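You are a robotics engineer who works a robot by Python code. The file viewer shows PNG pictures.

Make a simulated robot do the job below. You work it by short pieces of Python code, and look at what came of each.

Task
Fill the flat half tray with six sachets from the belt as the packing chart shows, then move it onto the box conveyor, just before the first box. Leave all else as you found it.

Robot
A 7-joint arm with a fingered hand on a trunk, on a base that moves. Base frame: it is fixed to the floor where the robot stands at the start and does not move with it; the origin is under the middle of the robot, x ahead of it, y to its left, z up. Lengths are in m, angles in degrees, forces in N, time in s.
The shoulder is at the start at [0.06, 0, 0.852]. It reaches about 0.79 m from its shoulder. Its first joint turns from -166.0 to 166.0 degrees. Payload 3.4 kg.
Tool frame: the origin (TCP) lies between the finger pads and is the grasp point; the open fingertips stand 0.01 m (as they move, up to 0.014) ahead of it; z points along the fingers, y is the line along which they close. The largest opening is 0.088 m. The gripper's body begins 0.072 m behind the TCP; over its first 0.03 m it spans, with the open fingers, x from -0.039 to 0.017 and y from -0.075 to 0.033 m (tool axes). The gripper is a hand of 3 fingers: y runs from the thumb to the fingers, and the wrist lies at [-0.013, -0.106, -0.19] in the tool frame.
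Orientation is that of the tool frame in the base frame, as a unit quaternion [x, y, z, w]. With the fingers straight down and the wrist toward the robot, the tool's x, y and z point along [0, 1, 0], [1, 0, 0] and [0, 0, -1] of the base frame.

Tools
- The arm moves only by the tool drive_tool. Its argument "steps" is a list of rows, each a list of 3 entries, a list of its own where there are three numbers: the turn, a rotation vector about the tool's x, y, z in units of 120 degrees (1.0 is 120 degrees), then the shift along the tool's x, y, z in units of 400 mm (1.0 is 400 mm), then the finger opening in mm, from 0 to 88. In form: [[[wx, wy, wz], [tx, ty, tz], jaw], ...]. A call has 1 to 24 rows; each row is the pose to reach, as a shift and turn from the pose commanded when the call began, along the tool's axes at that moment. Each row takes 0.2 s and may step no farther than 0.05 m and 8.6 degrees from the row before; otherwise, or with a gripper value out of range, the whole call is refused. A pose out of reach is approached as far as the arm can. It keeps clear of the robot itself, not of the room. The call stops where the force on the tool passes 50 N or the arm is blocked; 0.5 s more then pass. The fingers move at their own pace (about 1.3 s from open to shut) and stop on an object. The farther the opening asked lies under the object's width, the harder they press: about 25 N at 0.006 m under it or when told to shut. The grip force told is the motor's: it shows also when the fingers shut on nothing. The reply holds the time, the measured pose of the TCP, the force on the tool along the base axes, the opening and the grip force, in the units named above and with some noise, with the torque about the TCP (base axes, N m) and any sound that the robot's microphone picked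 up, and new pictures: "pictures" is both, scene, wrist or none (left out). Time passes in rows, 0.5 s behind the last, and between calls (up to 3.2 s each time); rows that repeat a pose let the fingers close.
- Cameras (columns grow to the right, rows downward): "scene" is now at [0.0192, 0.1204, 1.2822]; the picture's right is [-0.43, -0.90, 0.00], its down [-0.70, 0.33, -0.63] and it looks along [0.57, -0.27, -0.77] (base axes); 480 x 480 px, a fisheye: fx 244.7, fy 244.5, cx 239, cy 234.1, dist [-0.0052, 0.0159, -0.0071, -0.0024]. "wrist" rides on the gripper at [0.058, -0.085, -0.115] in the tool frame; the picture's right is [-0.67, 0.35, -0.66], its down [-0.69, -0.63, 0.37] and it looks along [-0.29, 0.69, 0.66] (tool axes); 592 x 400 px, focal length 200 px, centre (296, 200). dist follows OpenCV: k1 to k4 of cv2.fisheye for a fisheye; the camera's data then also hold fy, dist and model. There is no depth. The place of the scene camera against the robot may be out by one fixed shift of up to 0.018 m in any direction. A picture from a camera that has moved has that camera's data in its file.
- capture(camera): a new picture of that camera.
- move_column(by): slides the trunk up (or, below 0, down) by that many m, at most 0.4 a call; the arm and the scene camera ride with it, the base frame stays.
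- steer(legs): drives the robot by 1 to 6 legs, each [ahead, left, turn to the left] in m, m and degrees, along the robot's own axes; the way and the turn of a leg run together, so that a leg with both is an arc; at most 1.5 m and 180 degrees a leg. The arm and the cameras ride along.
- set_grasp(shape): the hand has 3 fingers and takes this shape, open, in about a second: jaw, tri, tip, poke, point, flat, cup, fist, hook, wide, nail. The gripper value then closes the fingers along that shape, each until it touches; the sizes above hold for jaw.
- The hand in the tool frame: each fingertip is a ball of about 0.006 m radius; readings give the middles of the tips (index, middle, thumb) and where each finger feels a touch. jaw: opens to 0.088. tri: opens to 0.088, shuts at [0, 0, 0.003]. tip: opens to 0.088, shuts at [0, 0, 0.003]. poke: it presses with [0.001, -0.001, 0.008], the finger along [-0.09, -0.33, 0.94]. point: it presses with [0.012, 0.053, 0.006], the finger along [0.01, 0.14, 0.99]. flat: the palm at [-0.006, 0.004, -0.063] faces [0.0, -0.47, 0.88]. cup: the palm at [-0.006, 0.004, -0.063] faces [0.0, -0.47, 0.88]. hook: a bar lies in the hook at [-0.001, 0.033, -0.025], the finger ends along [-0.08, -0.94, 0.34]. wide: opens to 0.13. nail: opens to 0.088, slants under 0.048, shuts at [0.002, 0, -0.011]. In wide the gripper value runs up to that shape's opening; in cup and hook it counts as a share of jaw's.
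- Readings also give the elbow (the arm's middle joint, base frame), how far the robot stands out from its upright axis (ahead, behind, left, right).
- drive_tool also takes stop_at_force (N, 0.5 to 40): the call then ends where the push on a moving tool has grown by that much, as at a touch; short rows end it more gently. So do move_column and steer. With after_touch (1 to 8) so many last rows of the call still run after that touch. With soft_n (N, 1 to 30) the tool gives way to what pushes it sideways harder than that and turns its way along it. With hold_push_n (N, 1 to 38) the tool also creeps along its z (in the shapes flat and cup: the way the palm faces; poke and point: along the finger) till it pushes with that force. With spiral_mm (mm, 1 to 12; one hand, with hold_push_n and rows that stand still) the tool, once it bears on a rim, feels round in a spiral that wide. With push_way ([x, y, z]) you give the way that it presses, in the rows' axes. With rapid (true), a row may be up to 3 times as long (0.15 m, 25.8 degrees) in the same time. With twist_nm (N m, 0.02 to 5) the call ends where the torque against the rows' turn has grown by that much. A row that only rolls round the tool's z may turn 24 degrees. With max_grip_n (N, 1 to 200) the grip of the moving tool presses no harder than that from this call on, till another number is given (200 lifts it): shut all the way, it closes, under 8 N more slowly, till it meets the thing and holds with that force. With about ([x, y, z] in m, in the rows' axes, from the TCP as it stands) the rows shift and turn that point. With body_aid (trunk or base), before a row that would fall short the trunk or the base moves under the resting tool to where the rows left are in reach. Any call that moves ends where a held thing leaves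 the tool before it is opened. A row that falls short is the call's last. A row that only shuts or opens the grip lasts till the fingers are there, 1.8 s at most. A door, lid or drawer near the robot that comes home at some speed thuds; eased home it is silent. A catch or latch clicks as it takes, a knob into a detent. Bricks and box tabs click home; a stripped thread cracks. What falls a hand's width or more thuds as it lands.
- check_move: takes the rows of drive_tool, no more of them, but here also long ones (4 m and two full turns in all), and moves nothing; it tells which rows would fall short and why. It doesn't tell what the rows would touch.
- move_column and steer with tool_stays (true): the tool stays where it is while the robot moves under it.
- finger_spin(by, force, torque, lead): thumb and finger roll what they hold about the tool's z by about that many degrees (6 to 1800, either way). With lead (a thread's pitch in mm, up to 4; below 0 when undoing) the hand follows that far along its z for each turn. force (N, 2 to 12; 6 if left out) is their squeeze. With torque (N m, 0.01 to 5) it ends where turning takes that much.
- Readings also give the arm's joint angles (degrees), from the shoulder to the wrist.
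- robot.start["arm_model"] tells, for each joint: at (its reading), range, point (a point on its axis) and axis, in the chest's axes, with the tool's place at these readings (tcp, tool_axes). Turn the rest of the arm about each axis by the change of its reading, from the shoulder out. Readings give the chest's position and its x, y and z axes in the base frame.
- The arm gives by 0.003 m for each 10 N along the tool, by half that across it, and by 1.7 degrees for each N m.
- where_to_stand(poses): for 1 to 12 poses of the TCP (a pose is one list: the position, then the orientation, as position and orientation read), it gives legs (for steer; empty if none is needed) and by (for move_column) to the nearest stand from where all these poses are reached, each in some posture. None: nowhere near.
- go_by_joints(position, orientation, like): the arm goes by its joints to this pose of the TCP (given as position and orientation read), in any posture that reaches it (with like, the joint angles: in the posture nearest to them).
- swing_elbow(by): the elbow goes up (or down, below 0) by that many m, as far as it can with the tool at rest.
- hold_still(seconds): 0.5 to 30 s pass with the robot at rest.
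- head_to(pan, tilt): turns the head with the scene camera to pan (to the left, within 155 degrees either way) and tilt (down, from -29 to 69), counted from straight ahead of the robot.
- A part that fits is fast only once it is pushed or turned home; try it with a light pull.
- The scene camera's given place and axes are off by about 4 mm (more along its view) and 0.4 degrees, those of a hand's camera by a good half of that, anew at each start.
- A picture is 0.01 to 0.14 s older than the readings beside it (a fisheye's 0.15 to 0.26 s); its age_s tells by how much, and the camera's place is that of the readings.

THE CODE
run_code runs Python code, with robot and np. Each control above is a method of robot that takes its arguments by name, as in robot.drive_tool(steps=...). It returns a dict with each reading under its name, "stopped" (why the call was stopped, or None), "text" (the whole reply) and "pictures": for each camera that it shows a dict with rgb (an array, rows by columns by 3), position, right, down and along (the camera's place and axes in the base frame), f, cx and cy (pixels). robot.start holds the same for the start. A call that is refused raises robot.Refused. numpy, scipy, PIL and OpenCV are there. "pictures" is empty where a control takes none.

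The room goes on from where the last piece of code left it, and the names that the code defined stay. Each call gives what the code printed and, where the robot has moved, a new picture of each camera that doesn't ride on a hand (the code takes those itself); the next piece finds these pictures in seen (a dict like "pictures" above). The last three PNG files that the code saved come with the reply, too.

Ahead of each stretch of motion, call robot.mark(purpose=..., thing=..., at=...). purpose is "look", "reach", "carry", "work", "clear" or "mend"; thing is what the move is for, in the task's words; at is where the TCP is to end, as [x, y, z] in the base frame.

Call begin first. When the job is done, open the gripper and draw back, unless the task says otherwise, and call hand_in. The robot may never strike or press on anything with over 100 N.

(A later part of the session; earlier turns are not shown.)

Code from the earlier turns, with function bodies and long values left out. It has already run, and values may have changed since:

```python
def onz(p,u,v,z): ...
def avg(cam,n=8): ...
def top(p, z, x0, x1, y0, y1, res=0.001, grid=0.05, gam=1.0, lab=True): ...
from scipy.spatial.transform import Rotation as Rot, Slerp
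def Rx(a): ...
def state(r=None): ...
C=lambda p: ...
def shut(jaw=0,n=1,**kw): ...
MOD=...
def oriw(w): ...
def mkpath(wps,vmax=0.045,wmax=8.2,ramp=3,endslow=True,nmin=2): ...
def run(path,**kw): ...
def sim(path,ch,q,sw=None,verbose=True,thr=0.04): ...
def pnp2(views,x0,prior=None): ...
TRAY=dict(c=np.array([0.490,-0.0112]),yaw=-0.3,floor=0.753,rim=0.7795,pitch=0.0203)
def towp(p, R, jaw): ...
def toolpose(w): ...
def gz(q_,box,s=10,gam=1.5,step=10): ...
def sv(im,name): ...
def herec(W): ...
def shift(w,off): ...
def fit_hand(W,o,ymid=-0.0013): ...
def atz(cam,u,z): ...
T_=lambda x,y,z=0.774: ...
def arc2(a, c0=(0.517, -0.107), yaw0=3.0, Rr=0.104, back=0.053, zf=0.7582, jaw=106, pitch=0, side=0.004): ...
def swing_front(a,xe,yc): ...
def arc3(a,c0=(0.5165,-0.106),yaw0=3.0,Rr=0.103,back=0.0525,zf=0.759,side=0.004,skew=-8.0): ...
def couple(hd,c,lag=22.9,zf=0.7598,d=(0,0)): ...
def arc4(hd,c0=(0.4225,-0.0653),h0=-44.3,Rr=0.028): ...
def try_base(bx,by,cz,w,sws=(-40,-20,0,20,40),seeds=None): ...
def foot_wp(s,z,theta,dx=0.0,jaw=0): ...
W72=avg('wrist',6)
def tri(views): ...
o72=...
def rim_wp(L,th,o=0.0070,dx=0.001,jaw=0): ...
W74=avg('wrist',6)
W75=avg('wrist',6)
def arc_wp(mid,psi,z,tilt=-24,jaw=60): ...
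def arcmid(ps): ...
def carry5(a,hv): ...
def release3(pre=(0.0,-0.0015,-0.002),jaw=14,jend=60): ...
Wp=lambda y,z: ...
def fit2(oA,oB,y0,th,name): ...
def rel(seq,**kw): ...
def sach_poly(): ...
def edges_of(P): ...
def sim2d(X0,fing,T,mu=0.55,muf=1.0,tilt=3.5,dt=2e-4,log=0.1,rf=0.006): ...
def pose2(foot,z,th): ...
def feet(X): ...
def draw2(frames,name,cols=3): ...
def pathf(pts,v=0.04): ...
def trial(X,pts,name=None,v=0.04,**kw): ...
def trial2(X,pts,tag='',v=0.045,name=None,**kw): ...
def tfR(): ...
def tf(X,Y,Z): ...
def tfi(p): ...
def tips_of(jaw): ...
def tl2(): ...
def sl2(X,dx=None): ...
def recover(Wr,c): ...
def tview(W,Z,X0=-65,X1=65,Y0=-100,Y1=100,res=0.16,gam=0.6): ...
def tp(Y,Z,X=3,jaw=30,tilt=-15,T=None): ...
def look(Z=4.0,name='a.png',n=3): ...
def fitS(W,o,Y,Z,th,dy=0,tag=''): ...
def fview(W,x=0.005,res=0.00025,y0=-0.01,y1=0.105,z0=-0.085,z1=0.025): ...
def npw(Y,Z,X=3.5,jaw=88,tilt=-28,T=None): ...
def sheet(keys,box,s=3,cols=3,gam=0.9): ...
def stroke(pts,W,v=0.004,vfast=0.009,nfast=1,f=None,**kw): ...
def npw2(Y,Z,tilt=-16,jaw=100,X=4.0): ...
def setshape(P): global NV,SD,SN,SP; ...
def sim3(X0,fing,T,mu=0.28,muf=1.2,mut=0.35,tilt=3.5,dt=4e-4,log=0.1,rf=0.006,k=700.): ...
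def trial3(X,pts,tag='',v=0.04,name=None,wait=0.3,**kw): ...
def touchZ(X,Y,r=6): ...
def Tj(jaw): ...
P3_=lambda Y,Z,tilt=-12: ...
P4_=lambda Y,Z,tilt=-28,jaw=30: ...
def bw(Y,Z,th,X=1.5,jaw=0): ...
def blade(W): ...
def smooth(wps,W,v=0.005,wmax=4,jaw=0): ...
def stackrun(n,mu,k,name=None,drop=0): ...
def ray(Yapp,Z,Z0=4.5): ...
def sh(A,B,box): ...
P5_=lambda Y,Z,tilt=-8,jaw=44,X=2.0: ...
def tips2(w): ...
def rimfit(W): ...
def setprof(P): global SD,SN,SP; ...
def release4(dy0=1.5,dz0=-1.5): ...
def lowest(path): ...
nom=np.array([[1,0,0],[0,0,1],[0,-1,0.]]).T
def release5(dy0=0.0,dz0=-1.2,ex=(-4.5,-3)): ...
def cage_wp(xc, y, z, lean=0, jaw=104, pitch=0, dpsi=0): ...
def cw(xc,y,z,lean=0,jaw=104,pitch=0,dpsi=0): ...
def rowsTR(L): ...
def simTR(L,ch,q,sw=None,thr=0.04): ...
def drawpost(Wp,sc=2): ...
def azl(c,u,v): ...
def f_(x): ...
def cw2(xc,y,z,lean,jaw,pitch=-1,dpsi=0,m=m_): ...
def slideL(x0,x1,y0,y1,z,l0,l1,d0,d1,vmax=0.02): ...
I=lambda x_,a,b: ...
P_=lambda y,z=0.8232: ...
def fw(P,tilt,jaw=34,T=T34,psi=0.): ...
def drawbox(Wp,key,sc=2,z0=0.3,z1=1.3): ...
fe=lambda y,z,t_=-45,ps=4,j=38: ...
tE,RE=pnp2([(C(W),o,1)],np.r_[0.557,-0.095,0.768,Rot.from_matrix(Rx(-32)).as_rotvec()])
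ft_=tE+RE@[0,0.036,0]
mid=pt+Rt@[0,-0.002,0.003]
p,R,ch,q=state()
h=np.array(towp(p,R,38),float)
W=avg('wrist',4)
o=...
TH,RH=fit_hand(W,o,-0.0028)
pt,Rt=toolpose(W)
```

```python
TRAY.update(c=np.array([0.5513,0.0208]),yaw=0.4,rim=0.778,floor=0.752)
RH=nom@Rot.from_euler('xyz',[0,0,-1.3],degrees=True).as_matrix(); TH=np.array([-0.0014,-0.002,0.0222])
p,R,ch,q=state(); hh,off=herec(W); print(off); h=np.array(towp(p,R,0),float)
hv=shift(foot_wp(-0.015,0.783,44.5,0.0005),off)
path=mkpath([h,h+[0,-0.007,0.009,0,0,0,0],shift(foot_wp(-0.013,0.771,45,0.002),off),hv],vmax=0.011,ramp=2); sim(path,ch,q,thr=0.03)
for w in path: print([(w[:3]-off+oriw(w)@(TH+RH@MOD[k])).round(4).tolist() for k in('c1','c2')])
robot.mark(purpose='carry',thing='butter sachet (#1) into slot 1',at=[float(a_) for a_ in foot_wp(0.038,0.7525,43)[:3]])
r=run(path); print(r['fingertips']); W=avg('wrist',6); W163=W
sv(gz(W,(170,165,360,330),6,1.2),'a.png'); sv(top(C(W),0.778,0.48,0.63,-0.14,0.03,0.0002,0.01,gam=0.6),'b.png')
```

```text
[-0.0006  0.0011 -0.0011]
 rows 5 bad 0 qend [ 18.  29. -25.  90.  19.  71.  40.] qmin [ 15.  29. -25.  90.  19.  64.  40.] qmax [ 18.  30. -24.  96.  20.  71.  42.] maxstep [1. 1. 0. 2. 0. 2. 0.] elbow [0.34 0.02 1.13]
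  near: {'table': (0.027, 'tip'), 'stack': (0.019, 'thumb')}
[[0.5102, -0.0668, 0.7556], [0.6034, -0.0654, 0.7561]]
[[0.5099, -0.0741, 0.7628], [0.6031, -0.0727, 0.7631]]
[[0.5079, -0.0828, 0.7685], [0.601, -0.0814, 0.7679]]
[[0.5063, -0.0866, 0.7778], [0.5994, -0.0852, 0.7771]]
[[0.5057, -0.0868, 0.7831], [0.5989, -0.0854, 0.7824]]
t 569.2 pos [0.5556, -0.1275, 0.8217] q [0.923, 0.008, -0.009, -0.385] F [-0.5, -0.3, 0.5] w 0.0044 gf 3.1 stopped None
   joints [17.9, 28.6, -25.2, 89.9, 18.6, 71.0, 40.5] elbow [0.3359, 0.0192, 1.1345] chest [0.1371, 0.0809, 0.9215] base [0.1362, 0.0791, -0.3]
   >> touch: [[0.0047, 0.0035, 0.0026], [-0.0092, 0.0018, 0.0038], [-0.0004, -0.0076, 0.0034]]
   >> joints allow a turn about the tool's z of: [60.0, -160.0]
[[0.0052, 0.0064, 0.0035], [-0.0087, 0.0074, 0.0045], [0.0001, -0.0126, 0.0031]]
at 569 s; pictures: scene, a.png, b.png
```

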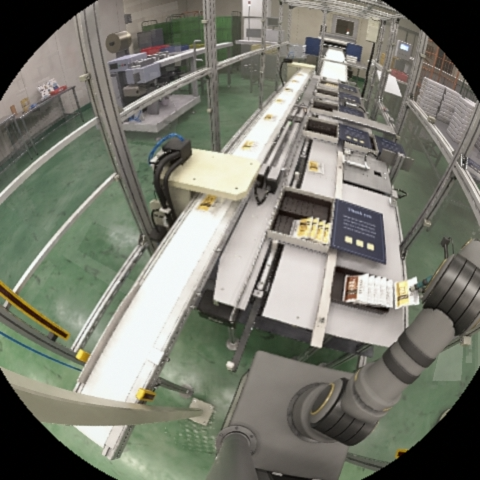

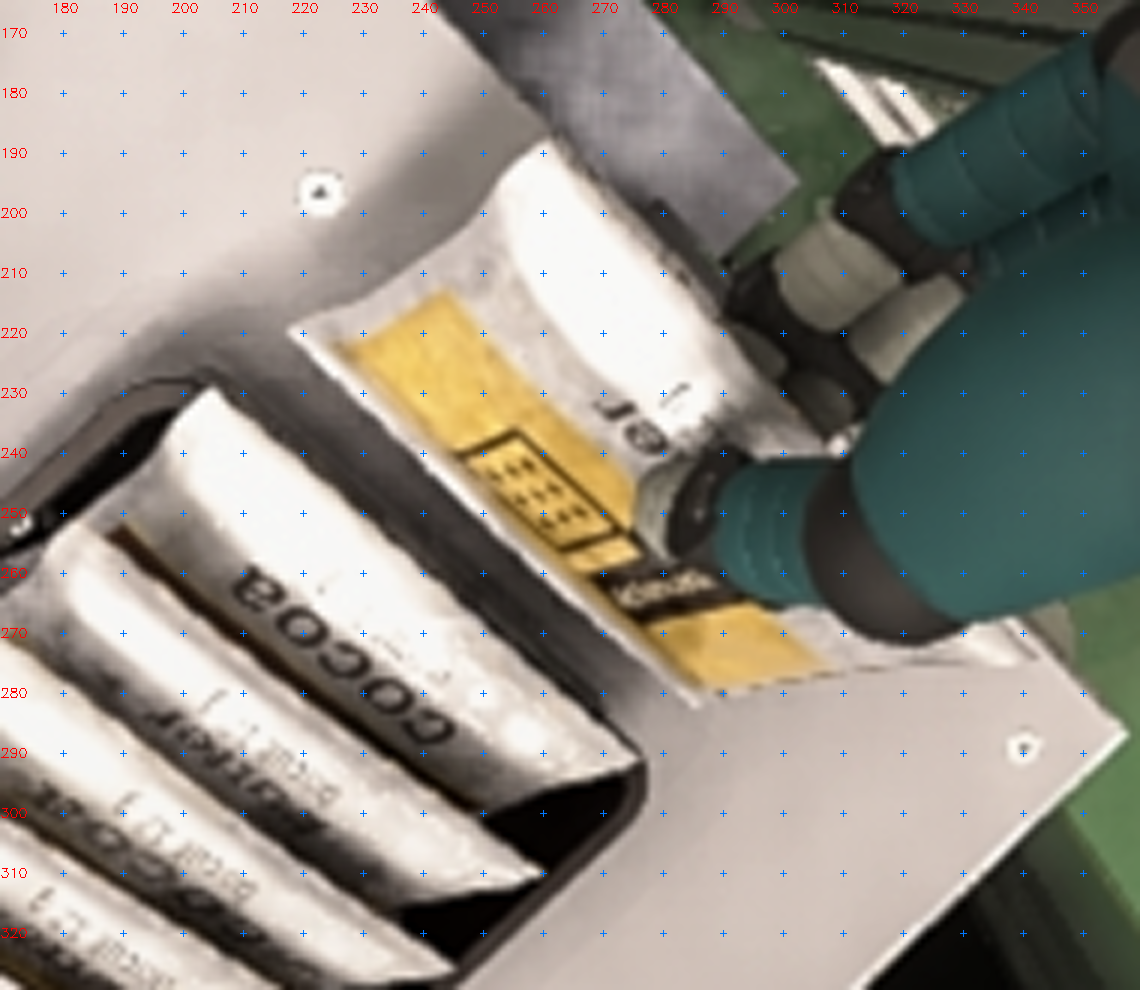

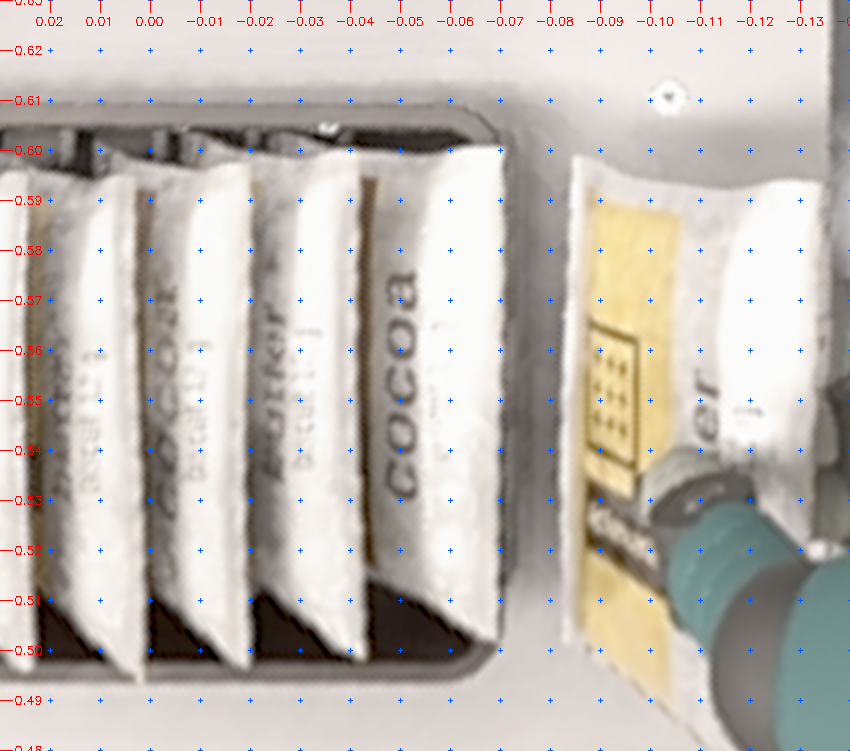

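```python
o={'c3':(260.6,187.4),'l2':(255.2,235.8),'l3':(273.6,252.4),'l4':(263.4,256.8),'l1':(244.8,240.2),'y4':(243.6,212.6),'y2':(307.6,275.6),'c4':(343.0,274.4),'c2':(217.2,219.2),'c1':(285.4,282.2),'y1':(286.6,279.8),'y3':(223.0,221.4)}
TH,RH=fit_hand(W,o,-0.0026); pt,Rt=toolpose(W); c_=C(W)
print({k:(pt+Rt@(TH+RH@MOD[k])).round(4).tolist() for k in('c1','c2','c3','c4')},Rot.from_matrix(Rt@RH).as_euler('xyz',degrees=True).round(1))
for z in (0.784,0.787,0.790):
    A_,B_=onz(c_,204.8,228.8,z),onz(c_,276.2,291.2,z); print(z,A_.round(4),B_.round(4),np.linalg.norm(A_-B_).round(4))
for z in (0.748,0.75,0.752):
    A_,B_=onz(c_,222.6,196.4,z),onz(c_,340.2,289.2,z); print('screws',z,A_.round(4),B_.round(4),np.linalg.norm(A_-B_).round(4))
c72=C(W72); A_,B_=onz(c72,215.8,200.7,0.75),onz(c72,341,279.2,0.75); print('W72 screws',A_.round(4),B_.round(4),np.linalg.norm(A_-B_).round(4))
sv(np.hstack([top(c_,0.778,0.48,0.63,-0.10,-0.03,0.00015,0.01,gam=0.5),top(c72,0.778,0.48,0.63,-0.10,-0.03,0.00015,0.01,gam=0.5)]),'a.png')
```

```text
res [-0.7 -0.2  0.   0.1 -0.1  0.8 -1.9 -0.  -0.3  0.7  0.6  0.   1.8  0.9  0.3  0.2  0.2 -0.2  0.5 -0.2 -0.7 -0.5 -0.4 -0.7  1.5]
centre in tool [-0.001  -0.0016  0.0198] rot vs nominal (sachet xyz) [ 0.   2.2 -0.8] pinch in sachet [ 0.0012 -0.0168  0.0012]
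{'c1': [0.5067, -0.0862, 0.7861], 'c2': [0.5999, -0.0867, 0.7828], 'c3': [0.6012, -0.1379, 0.8331], 'c4': [0.5074, -0.1373, 0.8364]} [-44.5   1.6  -0.8]
0.784 [ 0.6012 -0.0731  0.784 ] [ 0.5054 -0.0717  0.784 ] 0.0958
0.787 [ 0.6015 -0.0743  0.787 ] [ 0.5072 -0.0729  0.787 ] 0.0943
0.79 [ 0.6017 -0.0756  0.79  ] [ 0.509  -0.0741  0.79  ] 0.0927
screws 0.748 [ 0.61   -0.0968  0.748 ] [ 0.4192 -0.1138  0.748 ] 0.1915
screws 0.75 [ 0.6101 -0.0973  0.75  ] [ 0.421  -0.1141  0.75  ] 0.1898
screws 0.752 [ 0.6101 -0.0977  0.752 ] [ 0.4228 -0.1144  0.752 ] 0.1881
W72 screws [ 0.6101 -0.0975  0.75  ] [ 0.4214 -0.1136  0.75  ] 0.1894
at 569 s; pictures: a.png
```

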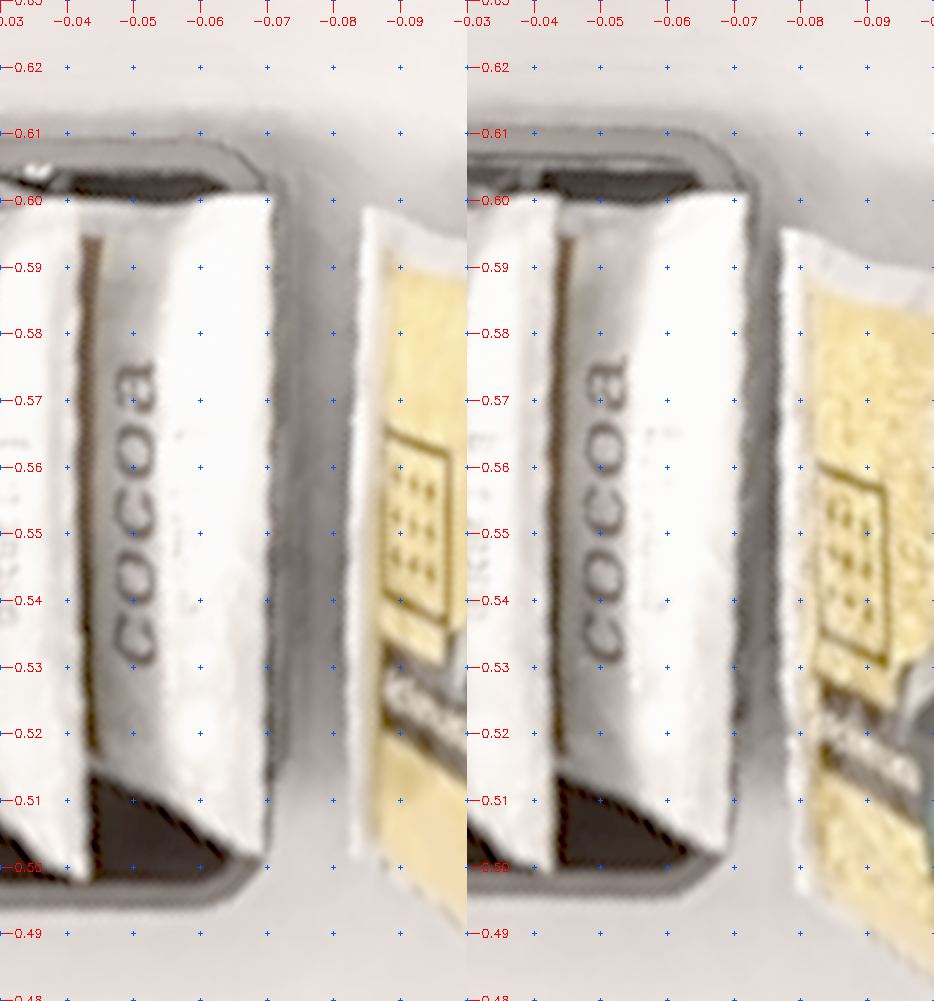

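```python
TRAY.update(c=np.array([0.5517,0.0236]),yaw=-0.3,rim=0.778,floor=0.752)
p,R,ch,q=state(); hh,off=herec(W); print(off)
F=[(-0.0155,0.783,44.5),(-0.012,0.7818,44),(-0.0085,0.7813,44),(-0.005,0.7812,44),(-0.0015,0.7825,44.5),(0.001,0.7830,45.5)]
path=np.array([shift(foot_wp(*f_),off) for f_ in F]); print(np.round(path,4)[[0,-1]],np.round(hh,4)); sim(path,ch,q,thr=0.03)
r=run(path); print(r['fingertips']); W=avg('wrist',5); W164=W; pt,Rt=toolpose(W)
print({k:(pt+Rt@(TH+RH@MOD[k])).round(4).tolist() for k in('c1','c2')})
sv(gz(W,(170,165,360,330),6,1.2),'a.png'); sv(top(C(W),0.778,0.48,0.63,-0.14,0.03,0.0002,0.01,gam=0.6),'b.png')
```

```text
[ 0.0002  0.0001 -0.0009]
[[  0.5525  -0.1249   0.82   -88.5044 -45.4536   0.       0.7526]
 [  0.5526  -0.1077   0.8207 -88.5306 -44.4538   0.       0.7712]] [  0.5556  -0.1275   0.8217 -91.2772 -45.5145   0.       2.2223]
 rows 6 bad 0 qend [ 15.  24. -25.  96.  18.  67.  41.] qmin [ 15.  24. -25.  90.  18.  67.  39.] qmax [ 18.  29. -25.  96.  20.  71.  41.] maxstep [1. 2. 0. 3. 1. 2. 2.] elbow [0.32 0.03 1.15]
  near: {}
t 570.7 pos [0.5512, -0.1085, 0.8214] q [0.925, 0.018, 0.001, -0.38] F [0.0, -0.4, 0.6] w 0.0044 gf 3.3 stopped None
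   joints [15.5, 24.3, -24.9, 96.1, 17.9, 67.1, 41.4] elbow [0.3212, 0.0295, 1.1455] chest [0.1371, 0.081, 0.9215] base [0.1362, 0.0791, -0.3]
   >> touch: [[0.0053, 0.0031, 0.0034], [-0.0089, 0.0018, 0.0032], [0.0004, -0.0062, 0.0028]]
   >> joints allow a turn about the tool's z of: [60.0, -170.0]
[[0.0052, 0.0064, 0.0035], [-0.0087, 0.0074, 0.0045], [0.0001, -0.0126, 0.0031]]
{'c1': [0.503, -0.0679, 0.7825], 'c2': [0.5961, -0.0676, 0.7816]}
at 571 s; pictures: scene, a.png, b.png
```

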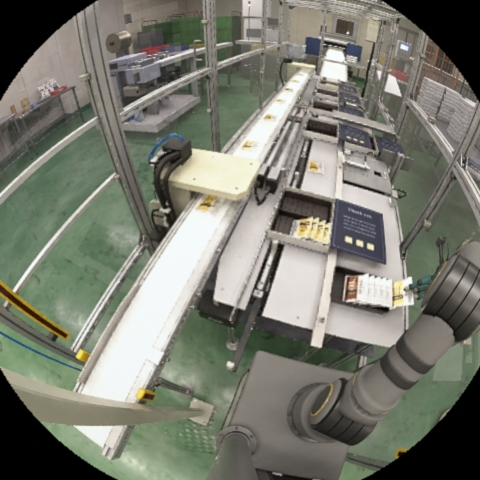

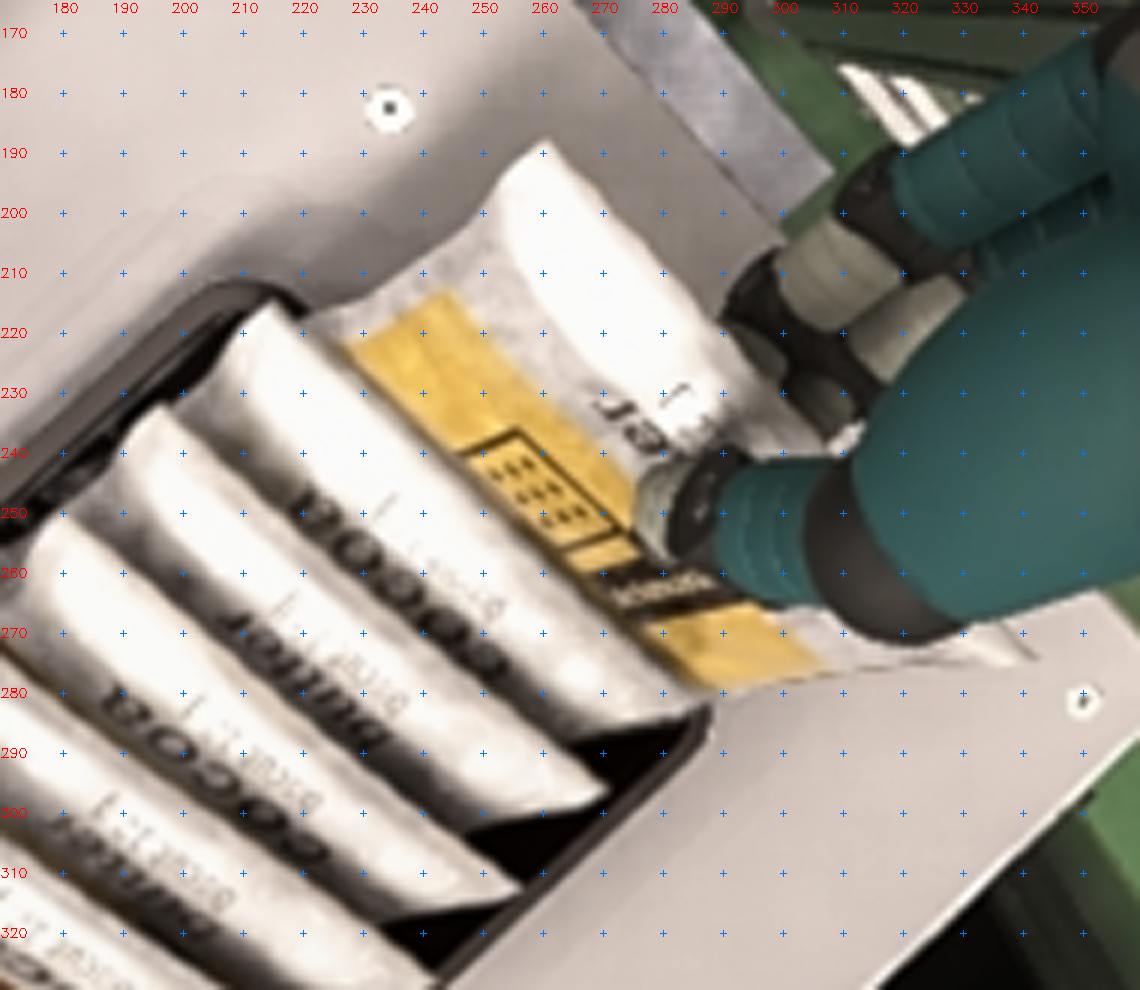

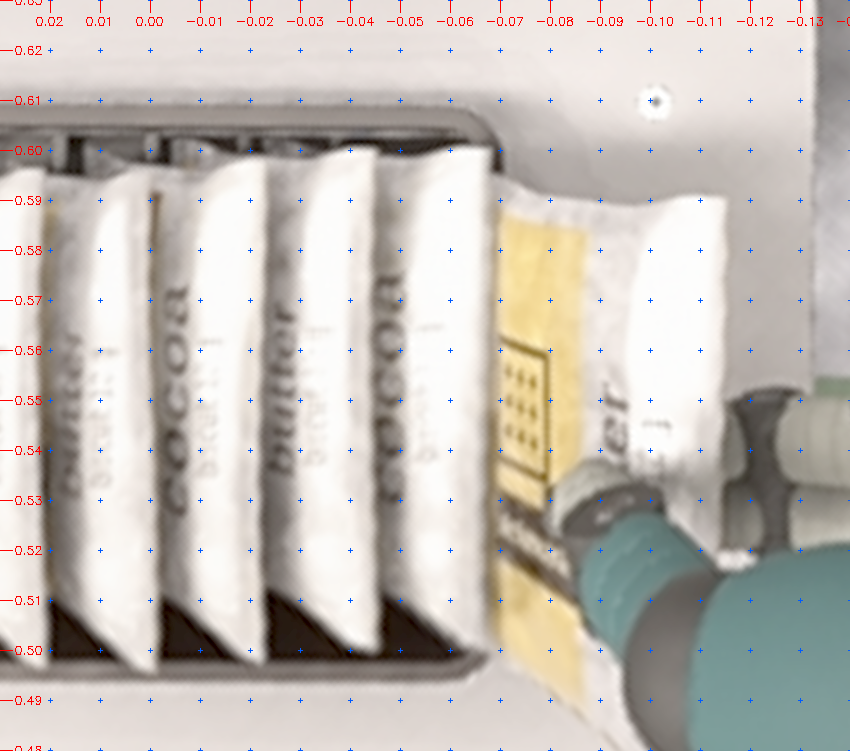

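```python
p,R,ch,q=state(); hh,off=herec(W); print(off)
F=[(0.0035,0.7833,47),(0.0062,0.7834,48.5),(0.0086,0.7831,50),(0.0105,0.7818,51)]
path=[shift(foot_wp(*f_,dx=0.0008),off) for f_ in F]+[shift(rim_wp(L_,np.interp(L_,[0.003,0.0335],[51,46]),0.0072,0.001),off) for L_ in (0.005,0.0085,0.012,0.0155,0.018)]
path=np.array(path); sim(path,ch,q,thr=0.03)
r=run(path); print(r['fingertips']); W=avg('wrist',5); W165=W; pt,Rt=toolpose(W)
print({k:(pt+Rt@(TH+RH@MOD[k])).round(4).tolist() for k in('c1','c2')})
sv(gz(W,(170,165,360,330),6,1.2),'a.png'); sv(top(C(W),0.778,0.48,0.63,-0.12,0.09,0.0002,0.01,gam=0.6),'b.png')
```

```text
[ 0.0002 -0.0001  0.0005]
 rows 9 bad 0 qend [ 11.  21. -25. 102.  15.  61.  46.] qmin [ 10.  20. -26.  96.  12.  61.  41.] qmax [ 16.  24. -25. 102.  18.  67.  48.] maxstep [2. 1. 0. 1. 2. 1. 2.] elbow [0.32 0.04 1.15]
  near: {'tray': (0.027, 'tip'), 'stack': (0.014, 'tip')}
t 576.9 pos [0.5534, -0.0857, 0.8095] q [0.937, 0.018, 0.001, -0.35] F [0.4, -0.3, -0.1] w 0.0044 gf 3.0 stopped None
   joints [10.4, 21.2, -24.9, 101.9, 14.3, 61.1, 46.9] elbow [0.316, 0.0437, 1.1527] chest [0.1371, 0.081, 0.9215] base [0.1362, 0.0791, -0.3]
   >> touch: [[0.0049, 0.0025, 0.0039], [-0.009, 0.0013, 0.0037], [-0.0001, -0.0063, 0.0026]]
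   >> joints allow a turn about the tool's z of: [70.0, -180.0]
[[0.0052, 0.0064, 0.0035], [-0.0087, 0.0074, 0.0045], [0.0001, -0.0126, 0.0031]]
{'c1': [0.5055, -0.0476, 0.7702], 'c2': [0.5986, -0.0475, 0.7696]}
at 578 s; pictures: scene, a.png, b.png
```

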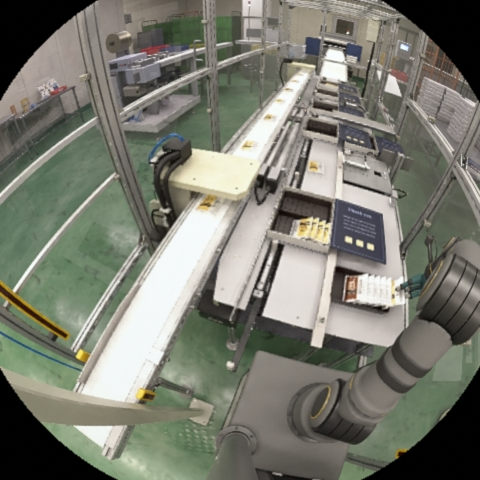

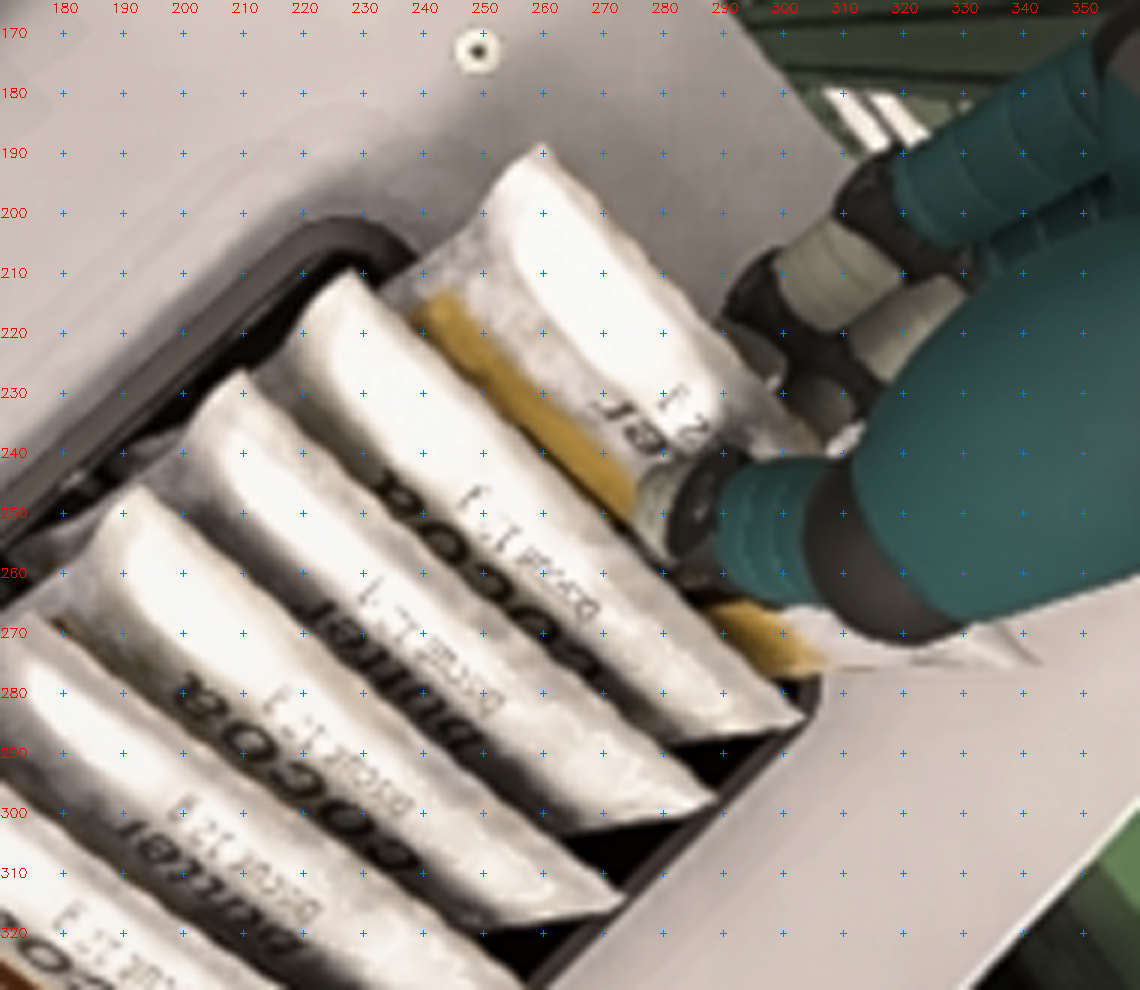

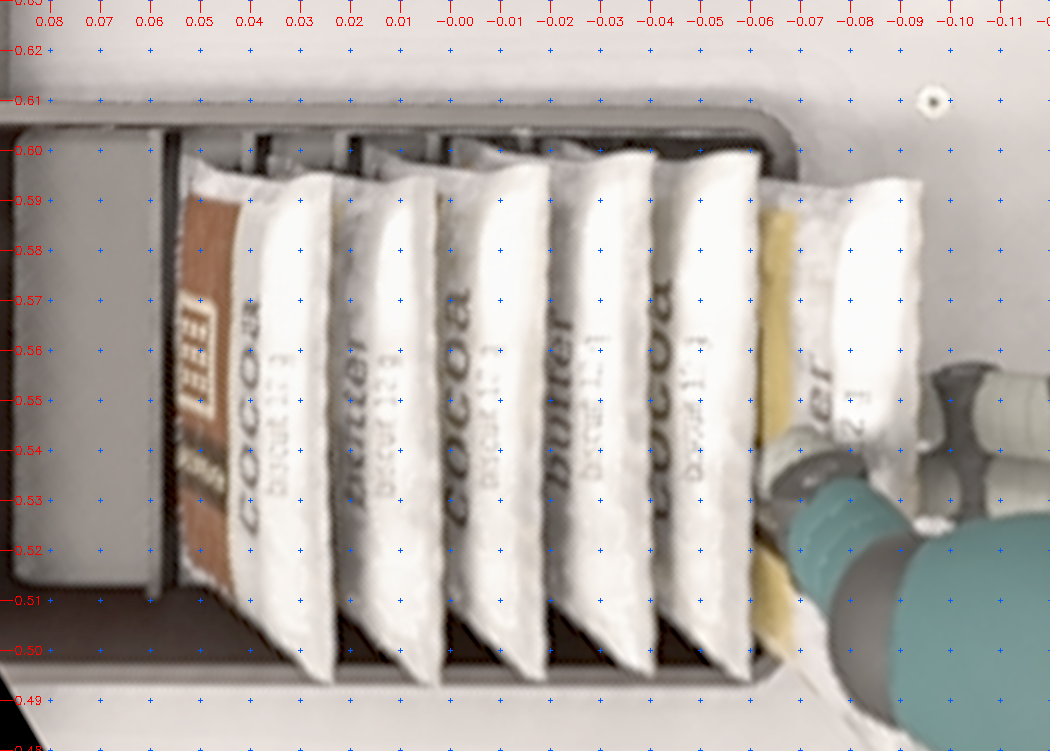

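```python
c_=C(W)
def edge3(c_,u1,u2):
    zs=np.arange(0.78,0.82,0.0002); d=[abs(np.linalg.norm(onz(c_,*u1,z)-onz(c_,*u2,z))-0.0939) for z in zs]; z=zs[int(np.argmin(d))]; return 0.5*(onz(c_,*u1,z)+onz(c_,*u2,z))
Ae=edge3(c_,(228,209),(303.6,283.8)); print('A edge',Ae.round(4))
Rs=Rt@RH; cE=pt+Rt@TH; loc=lambda P:(Rs.T@(P-cE)*1e3).round(1)
print('A edge in E',loc(Ae),'tips in E',[loc(pt+Rt@t_).tolist() for t_ in np.array(r['fingertips'])])
print('rim inner in E',loc(np.array([0.552,-0.0648,0.778])),'rim outer',loc(np.array([0.552,-0.0695,0.778])))
print('prev',edge3(C(W74),(229.7,215.5),(318,280.5)).round(4),toolpose(W74)[0].round(4),toolpose(W75)[0].round(4)); print(o72); 
TH_now,RH_now=TH.copy(),RH.copy(); th72,rh72=fit_hand(W72,o72,-0.0026)
sv(gz(W75,(160,165,350,340),6,1.0),'a.png'); sv(gz(W74,(160,165,350,340),6,1.0),'b.png')
```

```text
A edge [ 0.5537 -0.0644  0.797 ]
A edge in E [1.5 4.9 5.2] tips in E [[6.7, -16.2, -7.8], [-7.1, -15.4, -9.3], [0.9, -16.7, 11.0]]
rim inner in E [-0.2 18.9 -7.7] rim outer [ -0.2  15.8 -11.2]
prev [ 0.5534 -0.064   0.7952] [ 0.5541 -0.0795  0.7993] [ 0.5552 -0.0662  0.7952]
{'y1': (288.5, 279), 'y2': (311, 272), 'y3': (221, 232.5), 'y4': (237.7, 220.3), 'c3': (252.3, 193), 'c2': (210.3, 230.7), 'c1': (287.7, 282), 'l2': (252.2, 241.8), 'l3': (272.5, 255.7), 'l1': (243.3, 247.3), 'l4': (262.7, 260.5)}
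res [-0.2  0.   0.6  0.8 -4.4 -1.2  0.8  0.1 -0.7  0.1  0.4 -0.3  0.8 -0.5  0.4 -0.1  0.8  0.1 -1.2  0.9 -1.3  0.6  0.9]
centre in tool [-0.0015 -0.0033  0.0214] rot vs nominal (sachet xyz) [ 4.1 -5.2  1.9] pinch in sachet [ 0.0009 -0.0184  0.0007]
at 578 s; pictures: a.png, b.png
```

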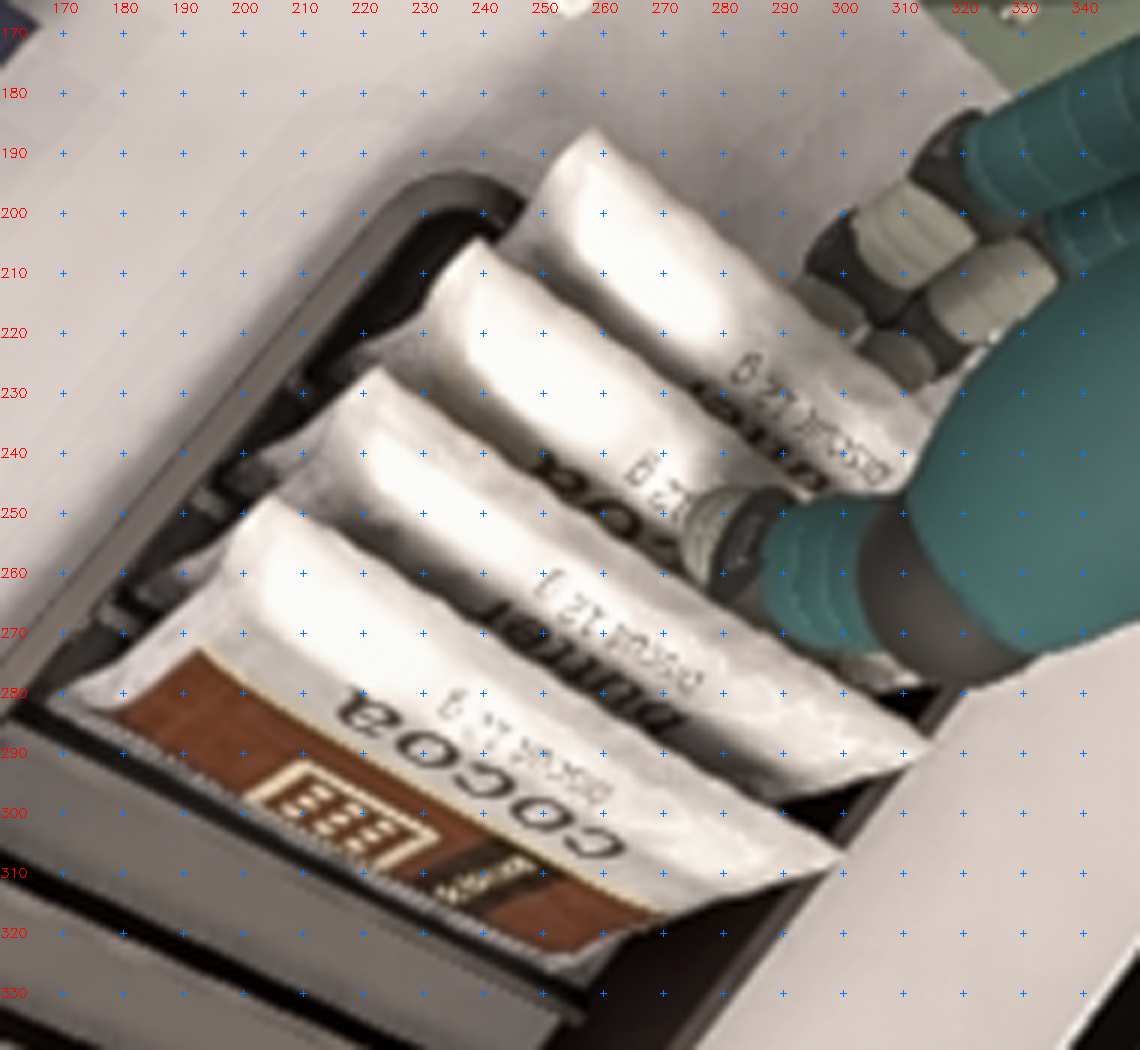

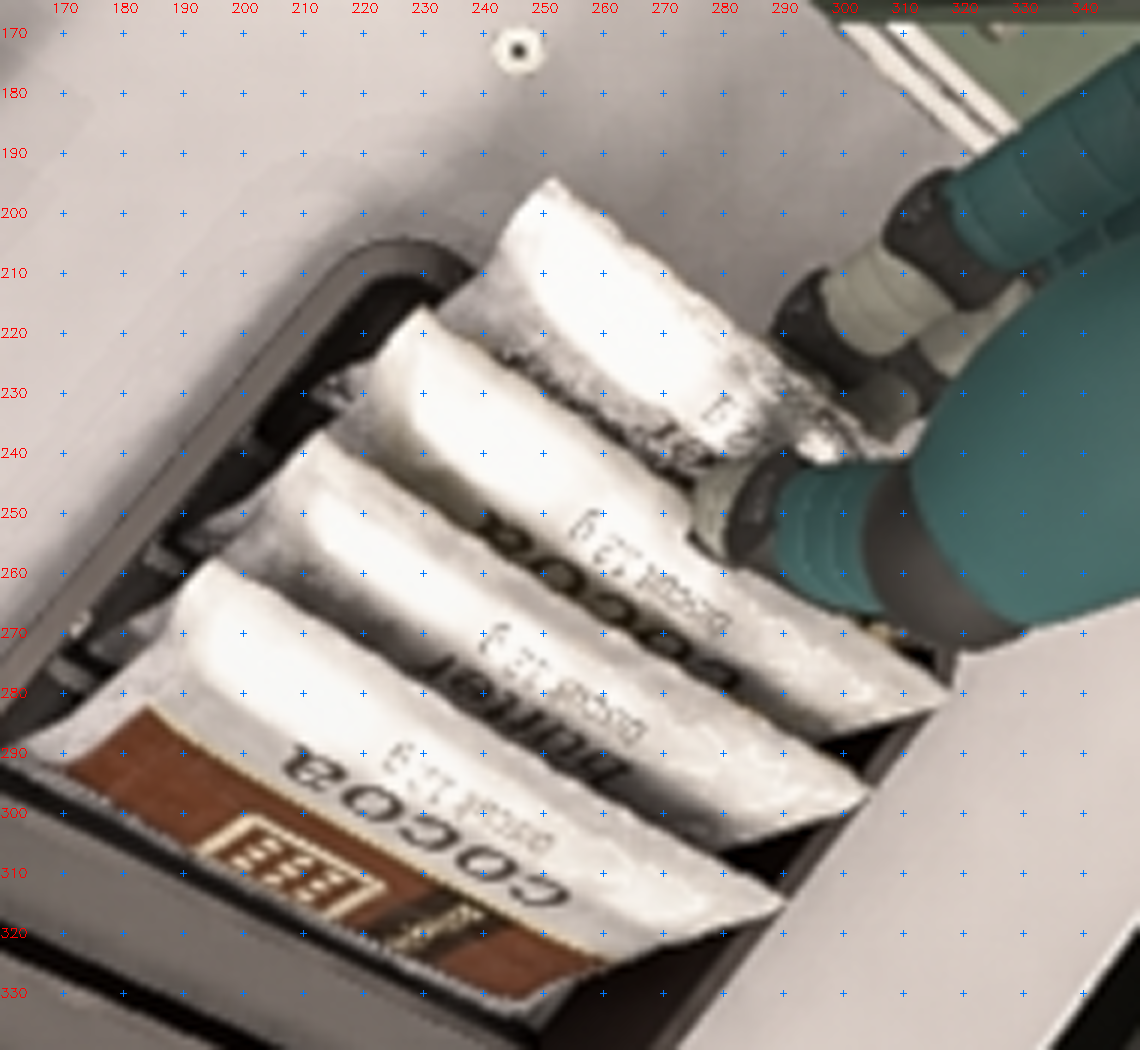

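```python
c5=C(W75)
for nm,u1,u2 in (('E',(258.5,185.3),None),('A',(239,204),None),('B',(222,225.3),(315.5,288.6)),('C',(204,246.5),(300.3,307))):
    if u2: print(nm,edge3(c5,u1,u2).round(4))
def lean_(cam,ufoot,utop,zf=0.7525):
    f=onz(cam,*ufoot,zf); best=min(((abs(np.linalg.norm(onz(cam,*utop,z)-f)-0.0718),z) for z in np.arange(0.78,0.82,0.0002)))
    t=onz(cam,*utop,best[1]); return f.round(4),t.round(4),round(float(np.degrees(np.arctan2(t[2]-f[2],f[1]-t[1]))),1)
print(lean_(c5,(216,224),(258.5,185.3))); print(lean_(c5,(198.5,243),(239,204))); print(lean_(c5,(182,262),(222,225.3)))
print(np.round([toolpose(W75)[0]+toolpose(W75)[1]@t_ for t_ in Tj(30)*[1,0.74,1]],4))
TH,RH=TH_now,RH_now
for L_ in (0.0315,0.0335): 
    w=np.array(rim_wp(L_,46.3,0.0072,0.001)); print(L_,w.round(4),[(w[:3]+oriw(w)@t_).round(4).tolist() for t_ in np.array(r['fingertips'])],(w[:3]+oriw(w)@(TH+RH@[0,0.036,0])).round(4))
```

```text
B [ 0.5548 -0.0438  0.7952]
C [ 0.5551 -0.0243  0.7942]
(array([ 0.6016, -0.0316,  0.7525]), array([ 0.6008, -0.0817,  0.8038]), 45.7)
(array([ 0.6029, -0.0093,  0.7525]), array([ 0.6025, -0.0635,  0.7996]), 41.0)
(array([0.6035, 0.012 , 0.7525]), array([ 0.602 , -0.0445,  0.7968]), 38.1)
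[[ 0.559  -0.0771  0.7824]
 [ 0.5455 -0.0754  0.7833]
 [ 0.5569 -0.0521  0.803 ]]
0.0315 [  0.5535  -0.0783   0.7994 -88.5523 -43.6539   0.       0.7867] [[0.5589, -0.0803, 0.7926], [0.545, -0.0808, 0.7909], [0.5531, -0.067, 0.8059]] [ 0.5524 -0.0386  0.7602]
0.0335 [  0.5535  -0.0769   0.798  -88.5523 -43.6539   0.       0.7867] [[0.5589, -0.079, 0.7911], [0.545, -0.0794, 0.7895], [0.5531, -0.0657, 0.8044]] [ 0.5524 -0.0373  0.7588]
at 578 s; pictures: none, as the robot has not moved
```

```python
p,R,ch,q=state(); hh,off=herec(W); print(off)
path=np.array([shift(rim_wp(L_,np.interp(L_,[0.003,0.0335],[51,46]),0.0072,0.001),off) for L_ in (0.021,0.0245,0.028,0.0305,0.032)])
r=run(path); print(r['fingertips']); W=avg('wrist',5); W166=W; pt,Rt=toolpose(W); print(pt)
print({k:(pt+Rt@(TH+RH@MOD[k])).round(4).tolist() for k in('c1','c2')})
sv(gz(W,(160,165,350,340),6,1.0),'a.png'); sv(top(C(W),0.778,0.48,0.63,-0.12,0.09,0.0002,0.01,gam=0.6),'b.png')
```

```text
[ 0.     -0.0001 -0.0017]
t 579.2 pos [0.5538, -0.0768, 0.7969] q [0.927, 0.019, 0.002, -0.373] F [1.2, -0.9, 0.3] w 0.0044 gf 3.2 stopped None
   joints [11.5, 22.8, -23.7, 102.6, 17.3, 60.7, 45.0] elbow [0.3209, 0.0393, 1.1511] chest [0.1371, 0.081, 0.9215] base [0.1362, 0.0791, -0.3]
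   >> touch: [[0.0049, 0.0028, 0.0039], [-0.0086, 0.0021, 0.0042], [-0.0003, -0.0072, 0.0032]]
   >> joints allow a turn about the tool's z of: [70.0, -190.0]
[[0.0052, 0.0064, 0.0035], [-0.0087, 0.0074, 0.0045], [0.0001, -0.0126, 0.0031]]
[ 0.5531 -0.0779  0.7975]
{'c1': [0.505, -0.0381, 0.7585], 'c2': [0.5982, -0.0377, 0.7577]}
at 580 s; pictures: scene, a.png, b.png
```

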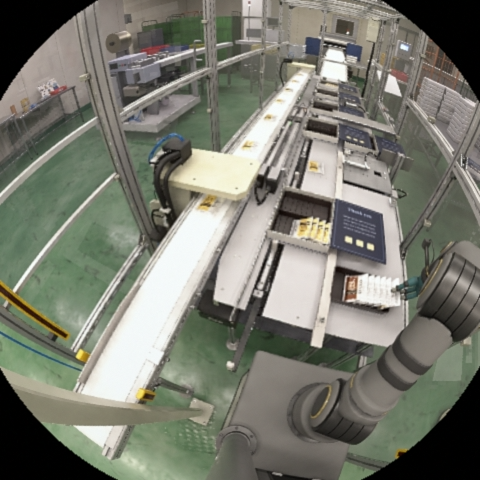

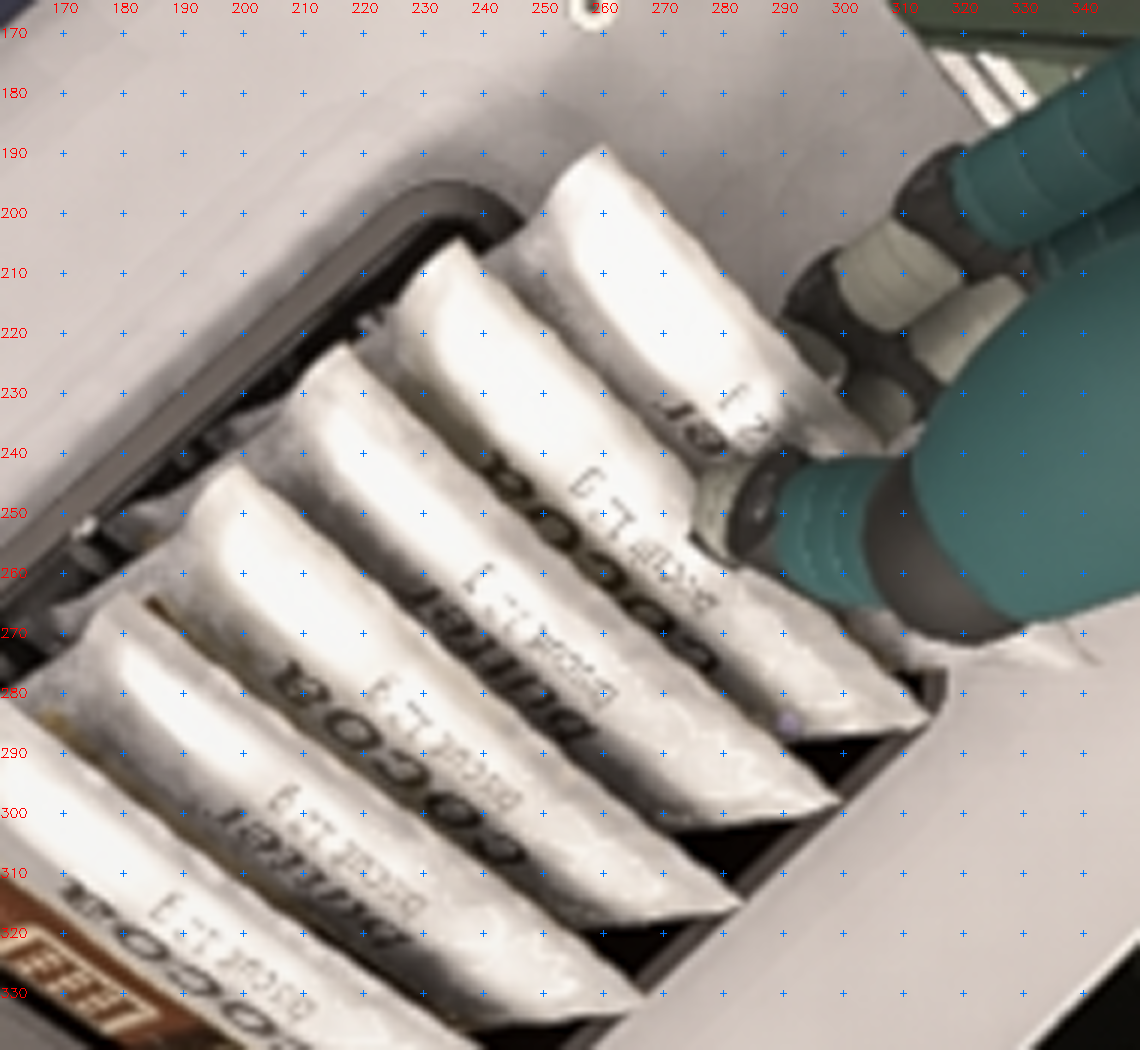

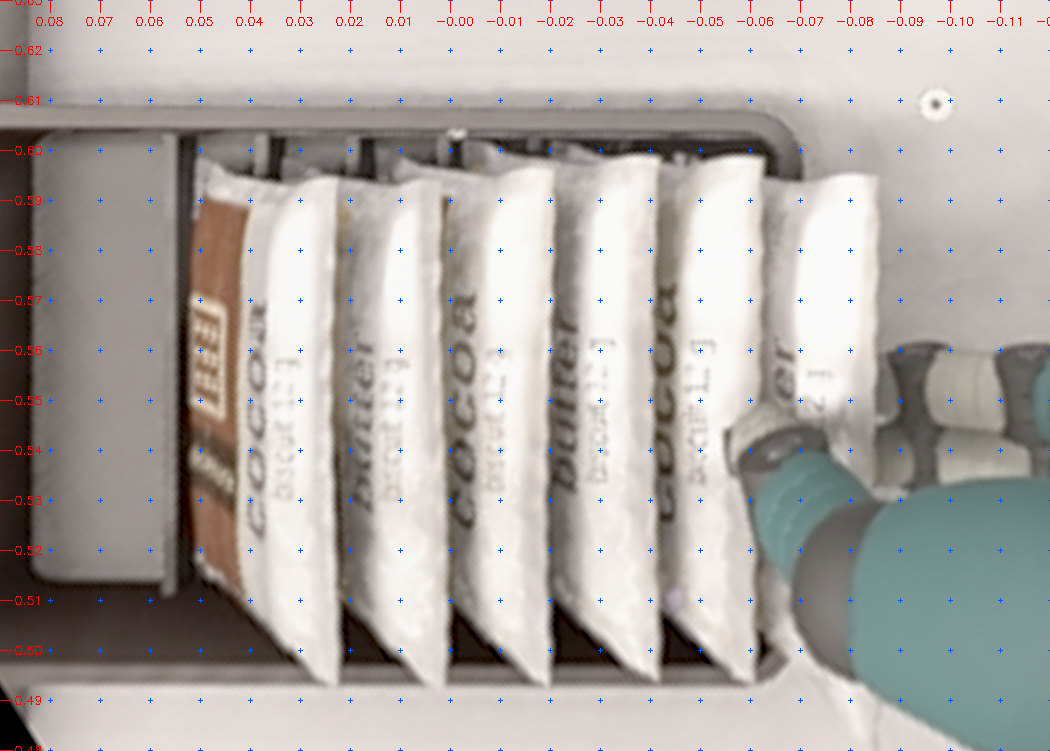

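```python
p,R,ch,q=state(); h=np.array(towp(p,R,0))
Rs=Rt@RH; dn=-Rs[:,2]; al=Rs[:,1]; up_=-R[:,1]; print(al,up_)
seq=[(11,0.003,0,0),(15,0.005,0,0),(19,0.007,0.0005,0),(19,0.007,0.0025,0),(19,0.007,0.0048,0.0002),(19,0.007,0.007,0.0004),(19,0.007,0.0087,0.0006)]
path=[[*(p+up_*s_+al*a_+dn*d_),h[3],h[4],j,h[6]] for j,s_,a_,d_ in seq]
r=run(path); print(r['fingertips'])
W=avg('wrist',6); W167=W; pt,Rt5=toolpose(W); print(pt); print('tips',np.round([pt+Rt5@t_ for t_ in r['fingertips']],4))
sv(gz(W,(160,165,350,340),6,1.0),'a.png'); sv(top(C(W),0.755,0.55,0.63,-0.08,0.10,0.00014,0.01,gam=0.45),'b.png')
```

```text
[ 0.0022  0.6926 -0.7212] [-0.0368  0.7207  0.6923]
t 582.3 pos [0.5528, -0.0673, 0.7958] q [0.927, 0.018, 0.001, -0.373] F [0.2, -0.3, -0.7] w 0.0177 gf 0.2 stopped None
   joints [10.4, 22.0, -23.4, 104.1, 17.1, 59.8, 46.3] elbow [0.3185, 0.0445, 1.1482] chest [0.1371, 0.081, 0.9215] base [0.1362, 0.0791, -0.3]
   >> joints allow a turn about the tool's z of: [80.0, -190.0]
[[0.0051, 0.0157, 0.0024], [-0.0089, 0.015, 0.0045], [-0.0006, -0.0173, 0.0027]]
[ 0.5542 -0.0679  0.7958]
tips [[ 0.5598 -0.0774  0.7833]
 [ 0.5458 -0.0758  0.782 ]
 [ 0.5529 -0.0536  0.8059]]
at 583 s; pictures: scene, a.png, b.png
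```

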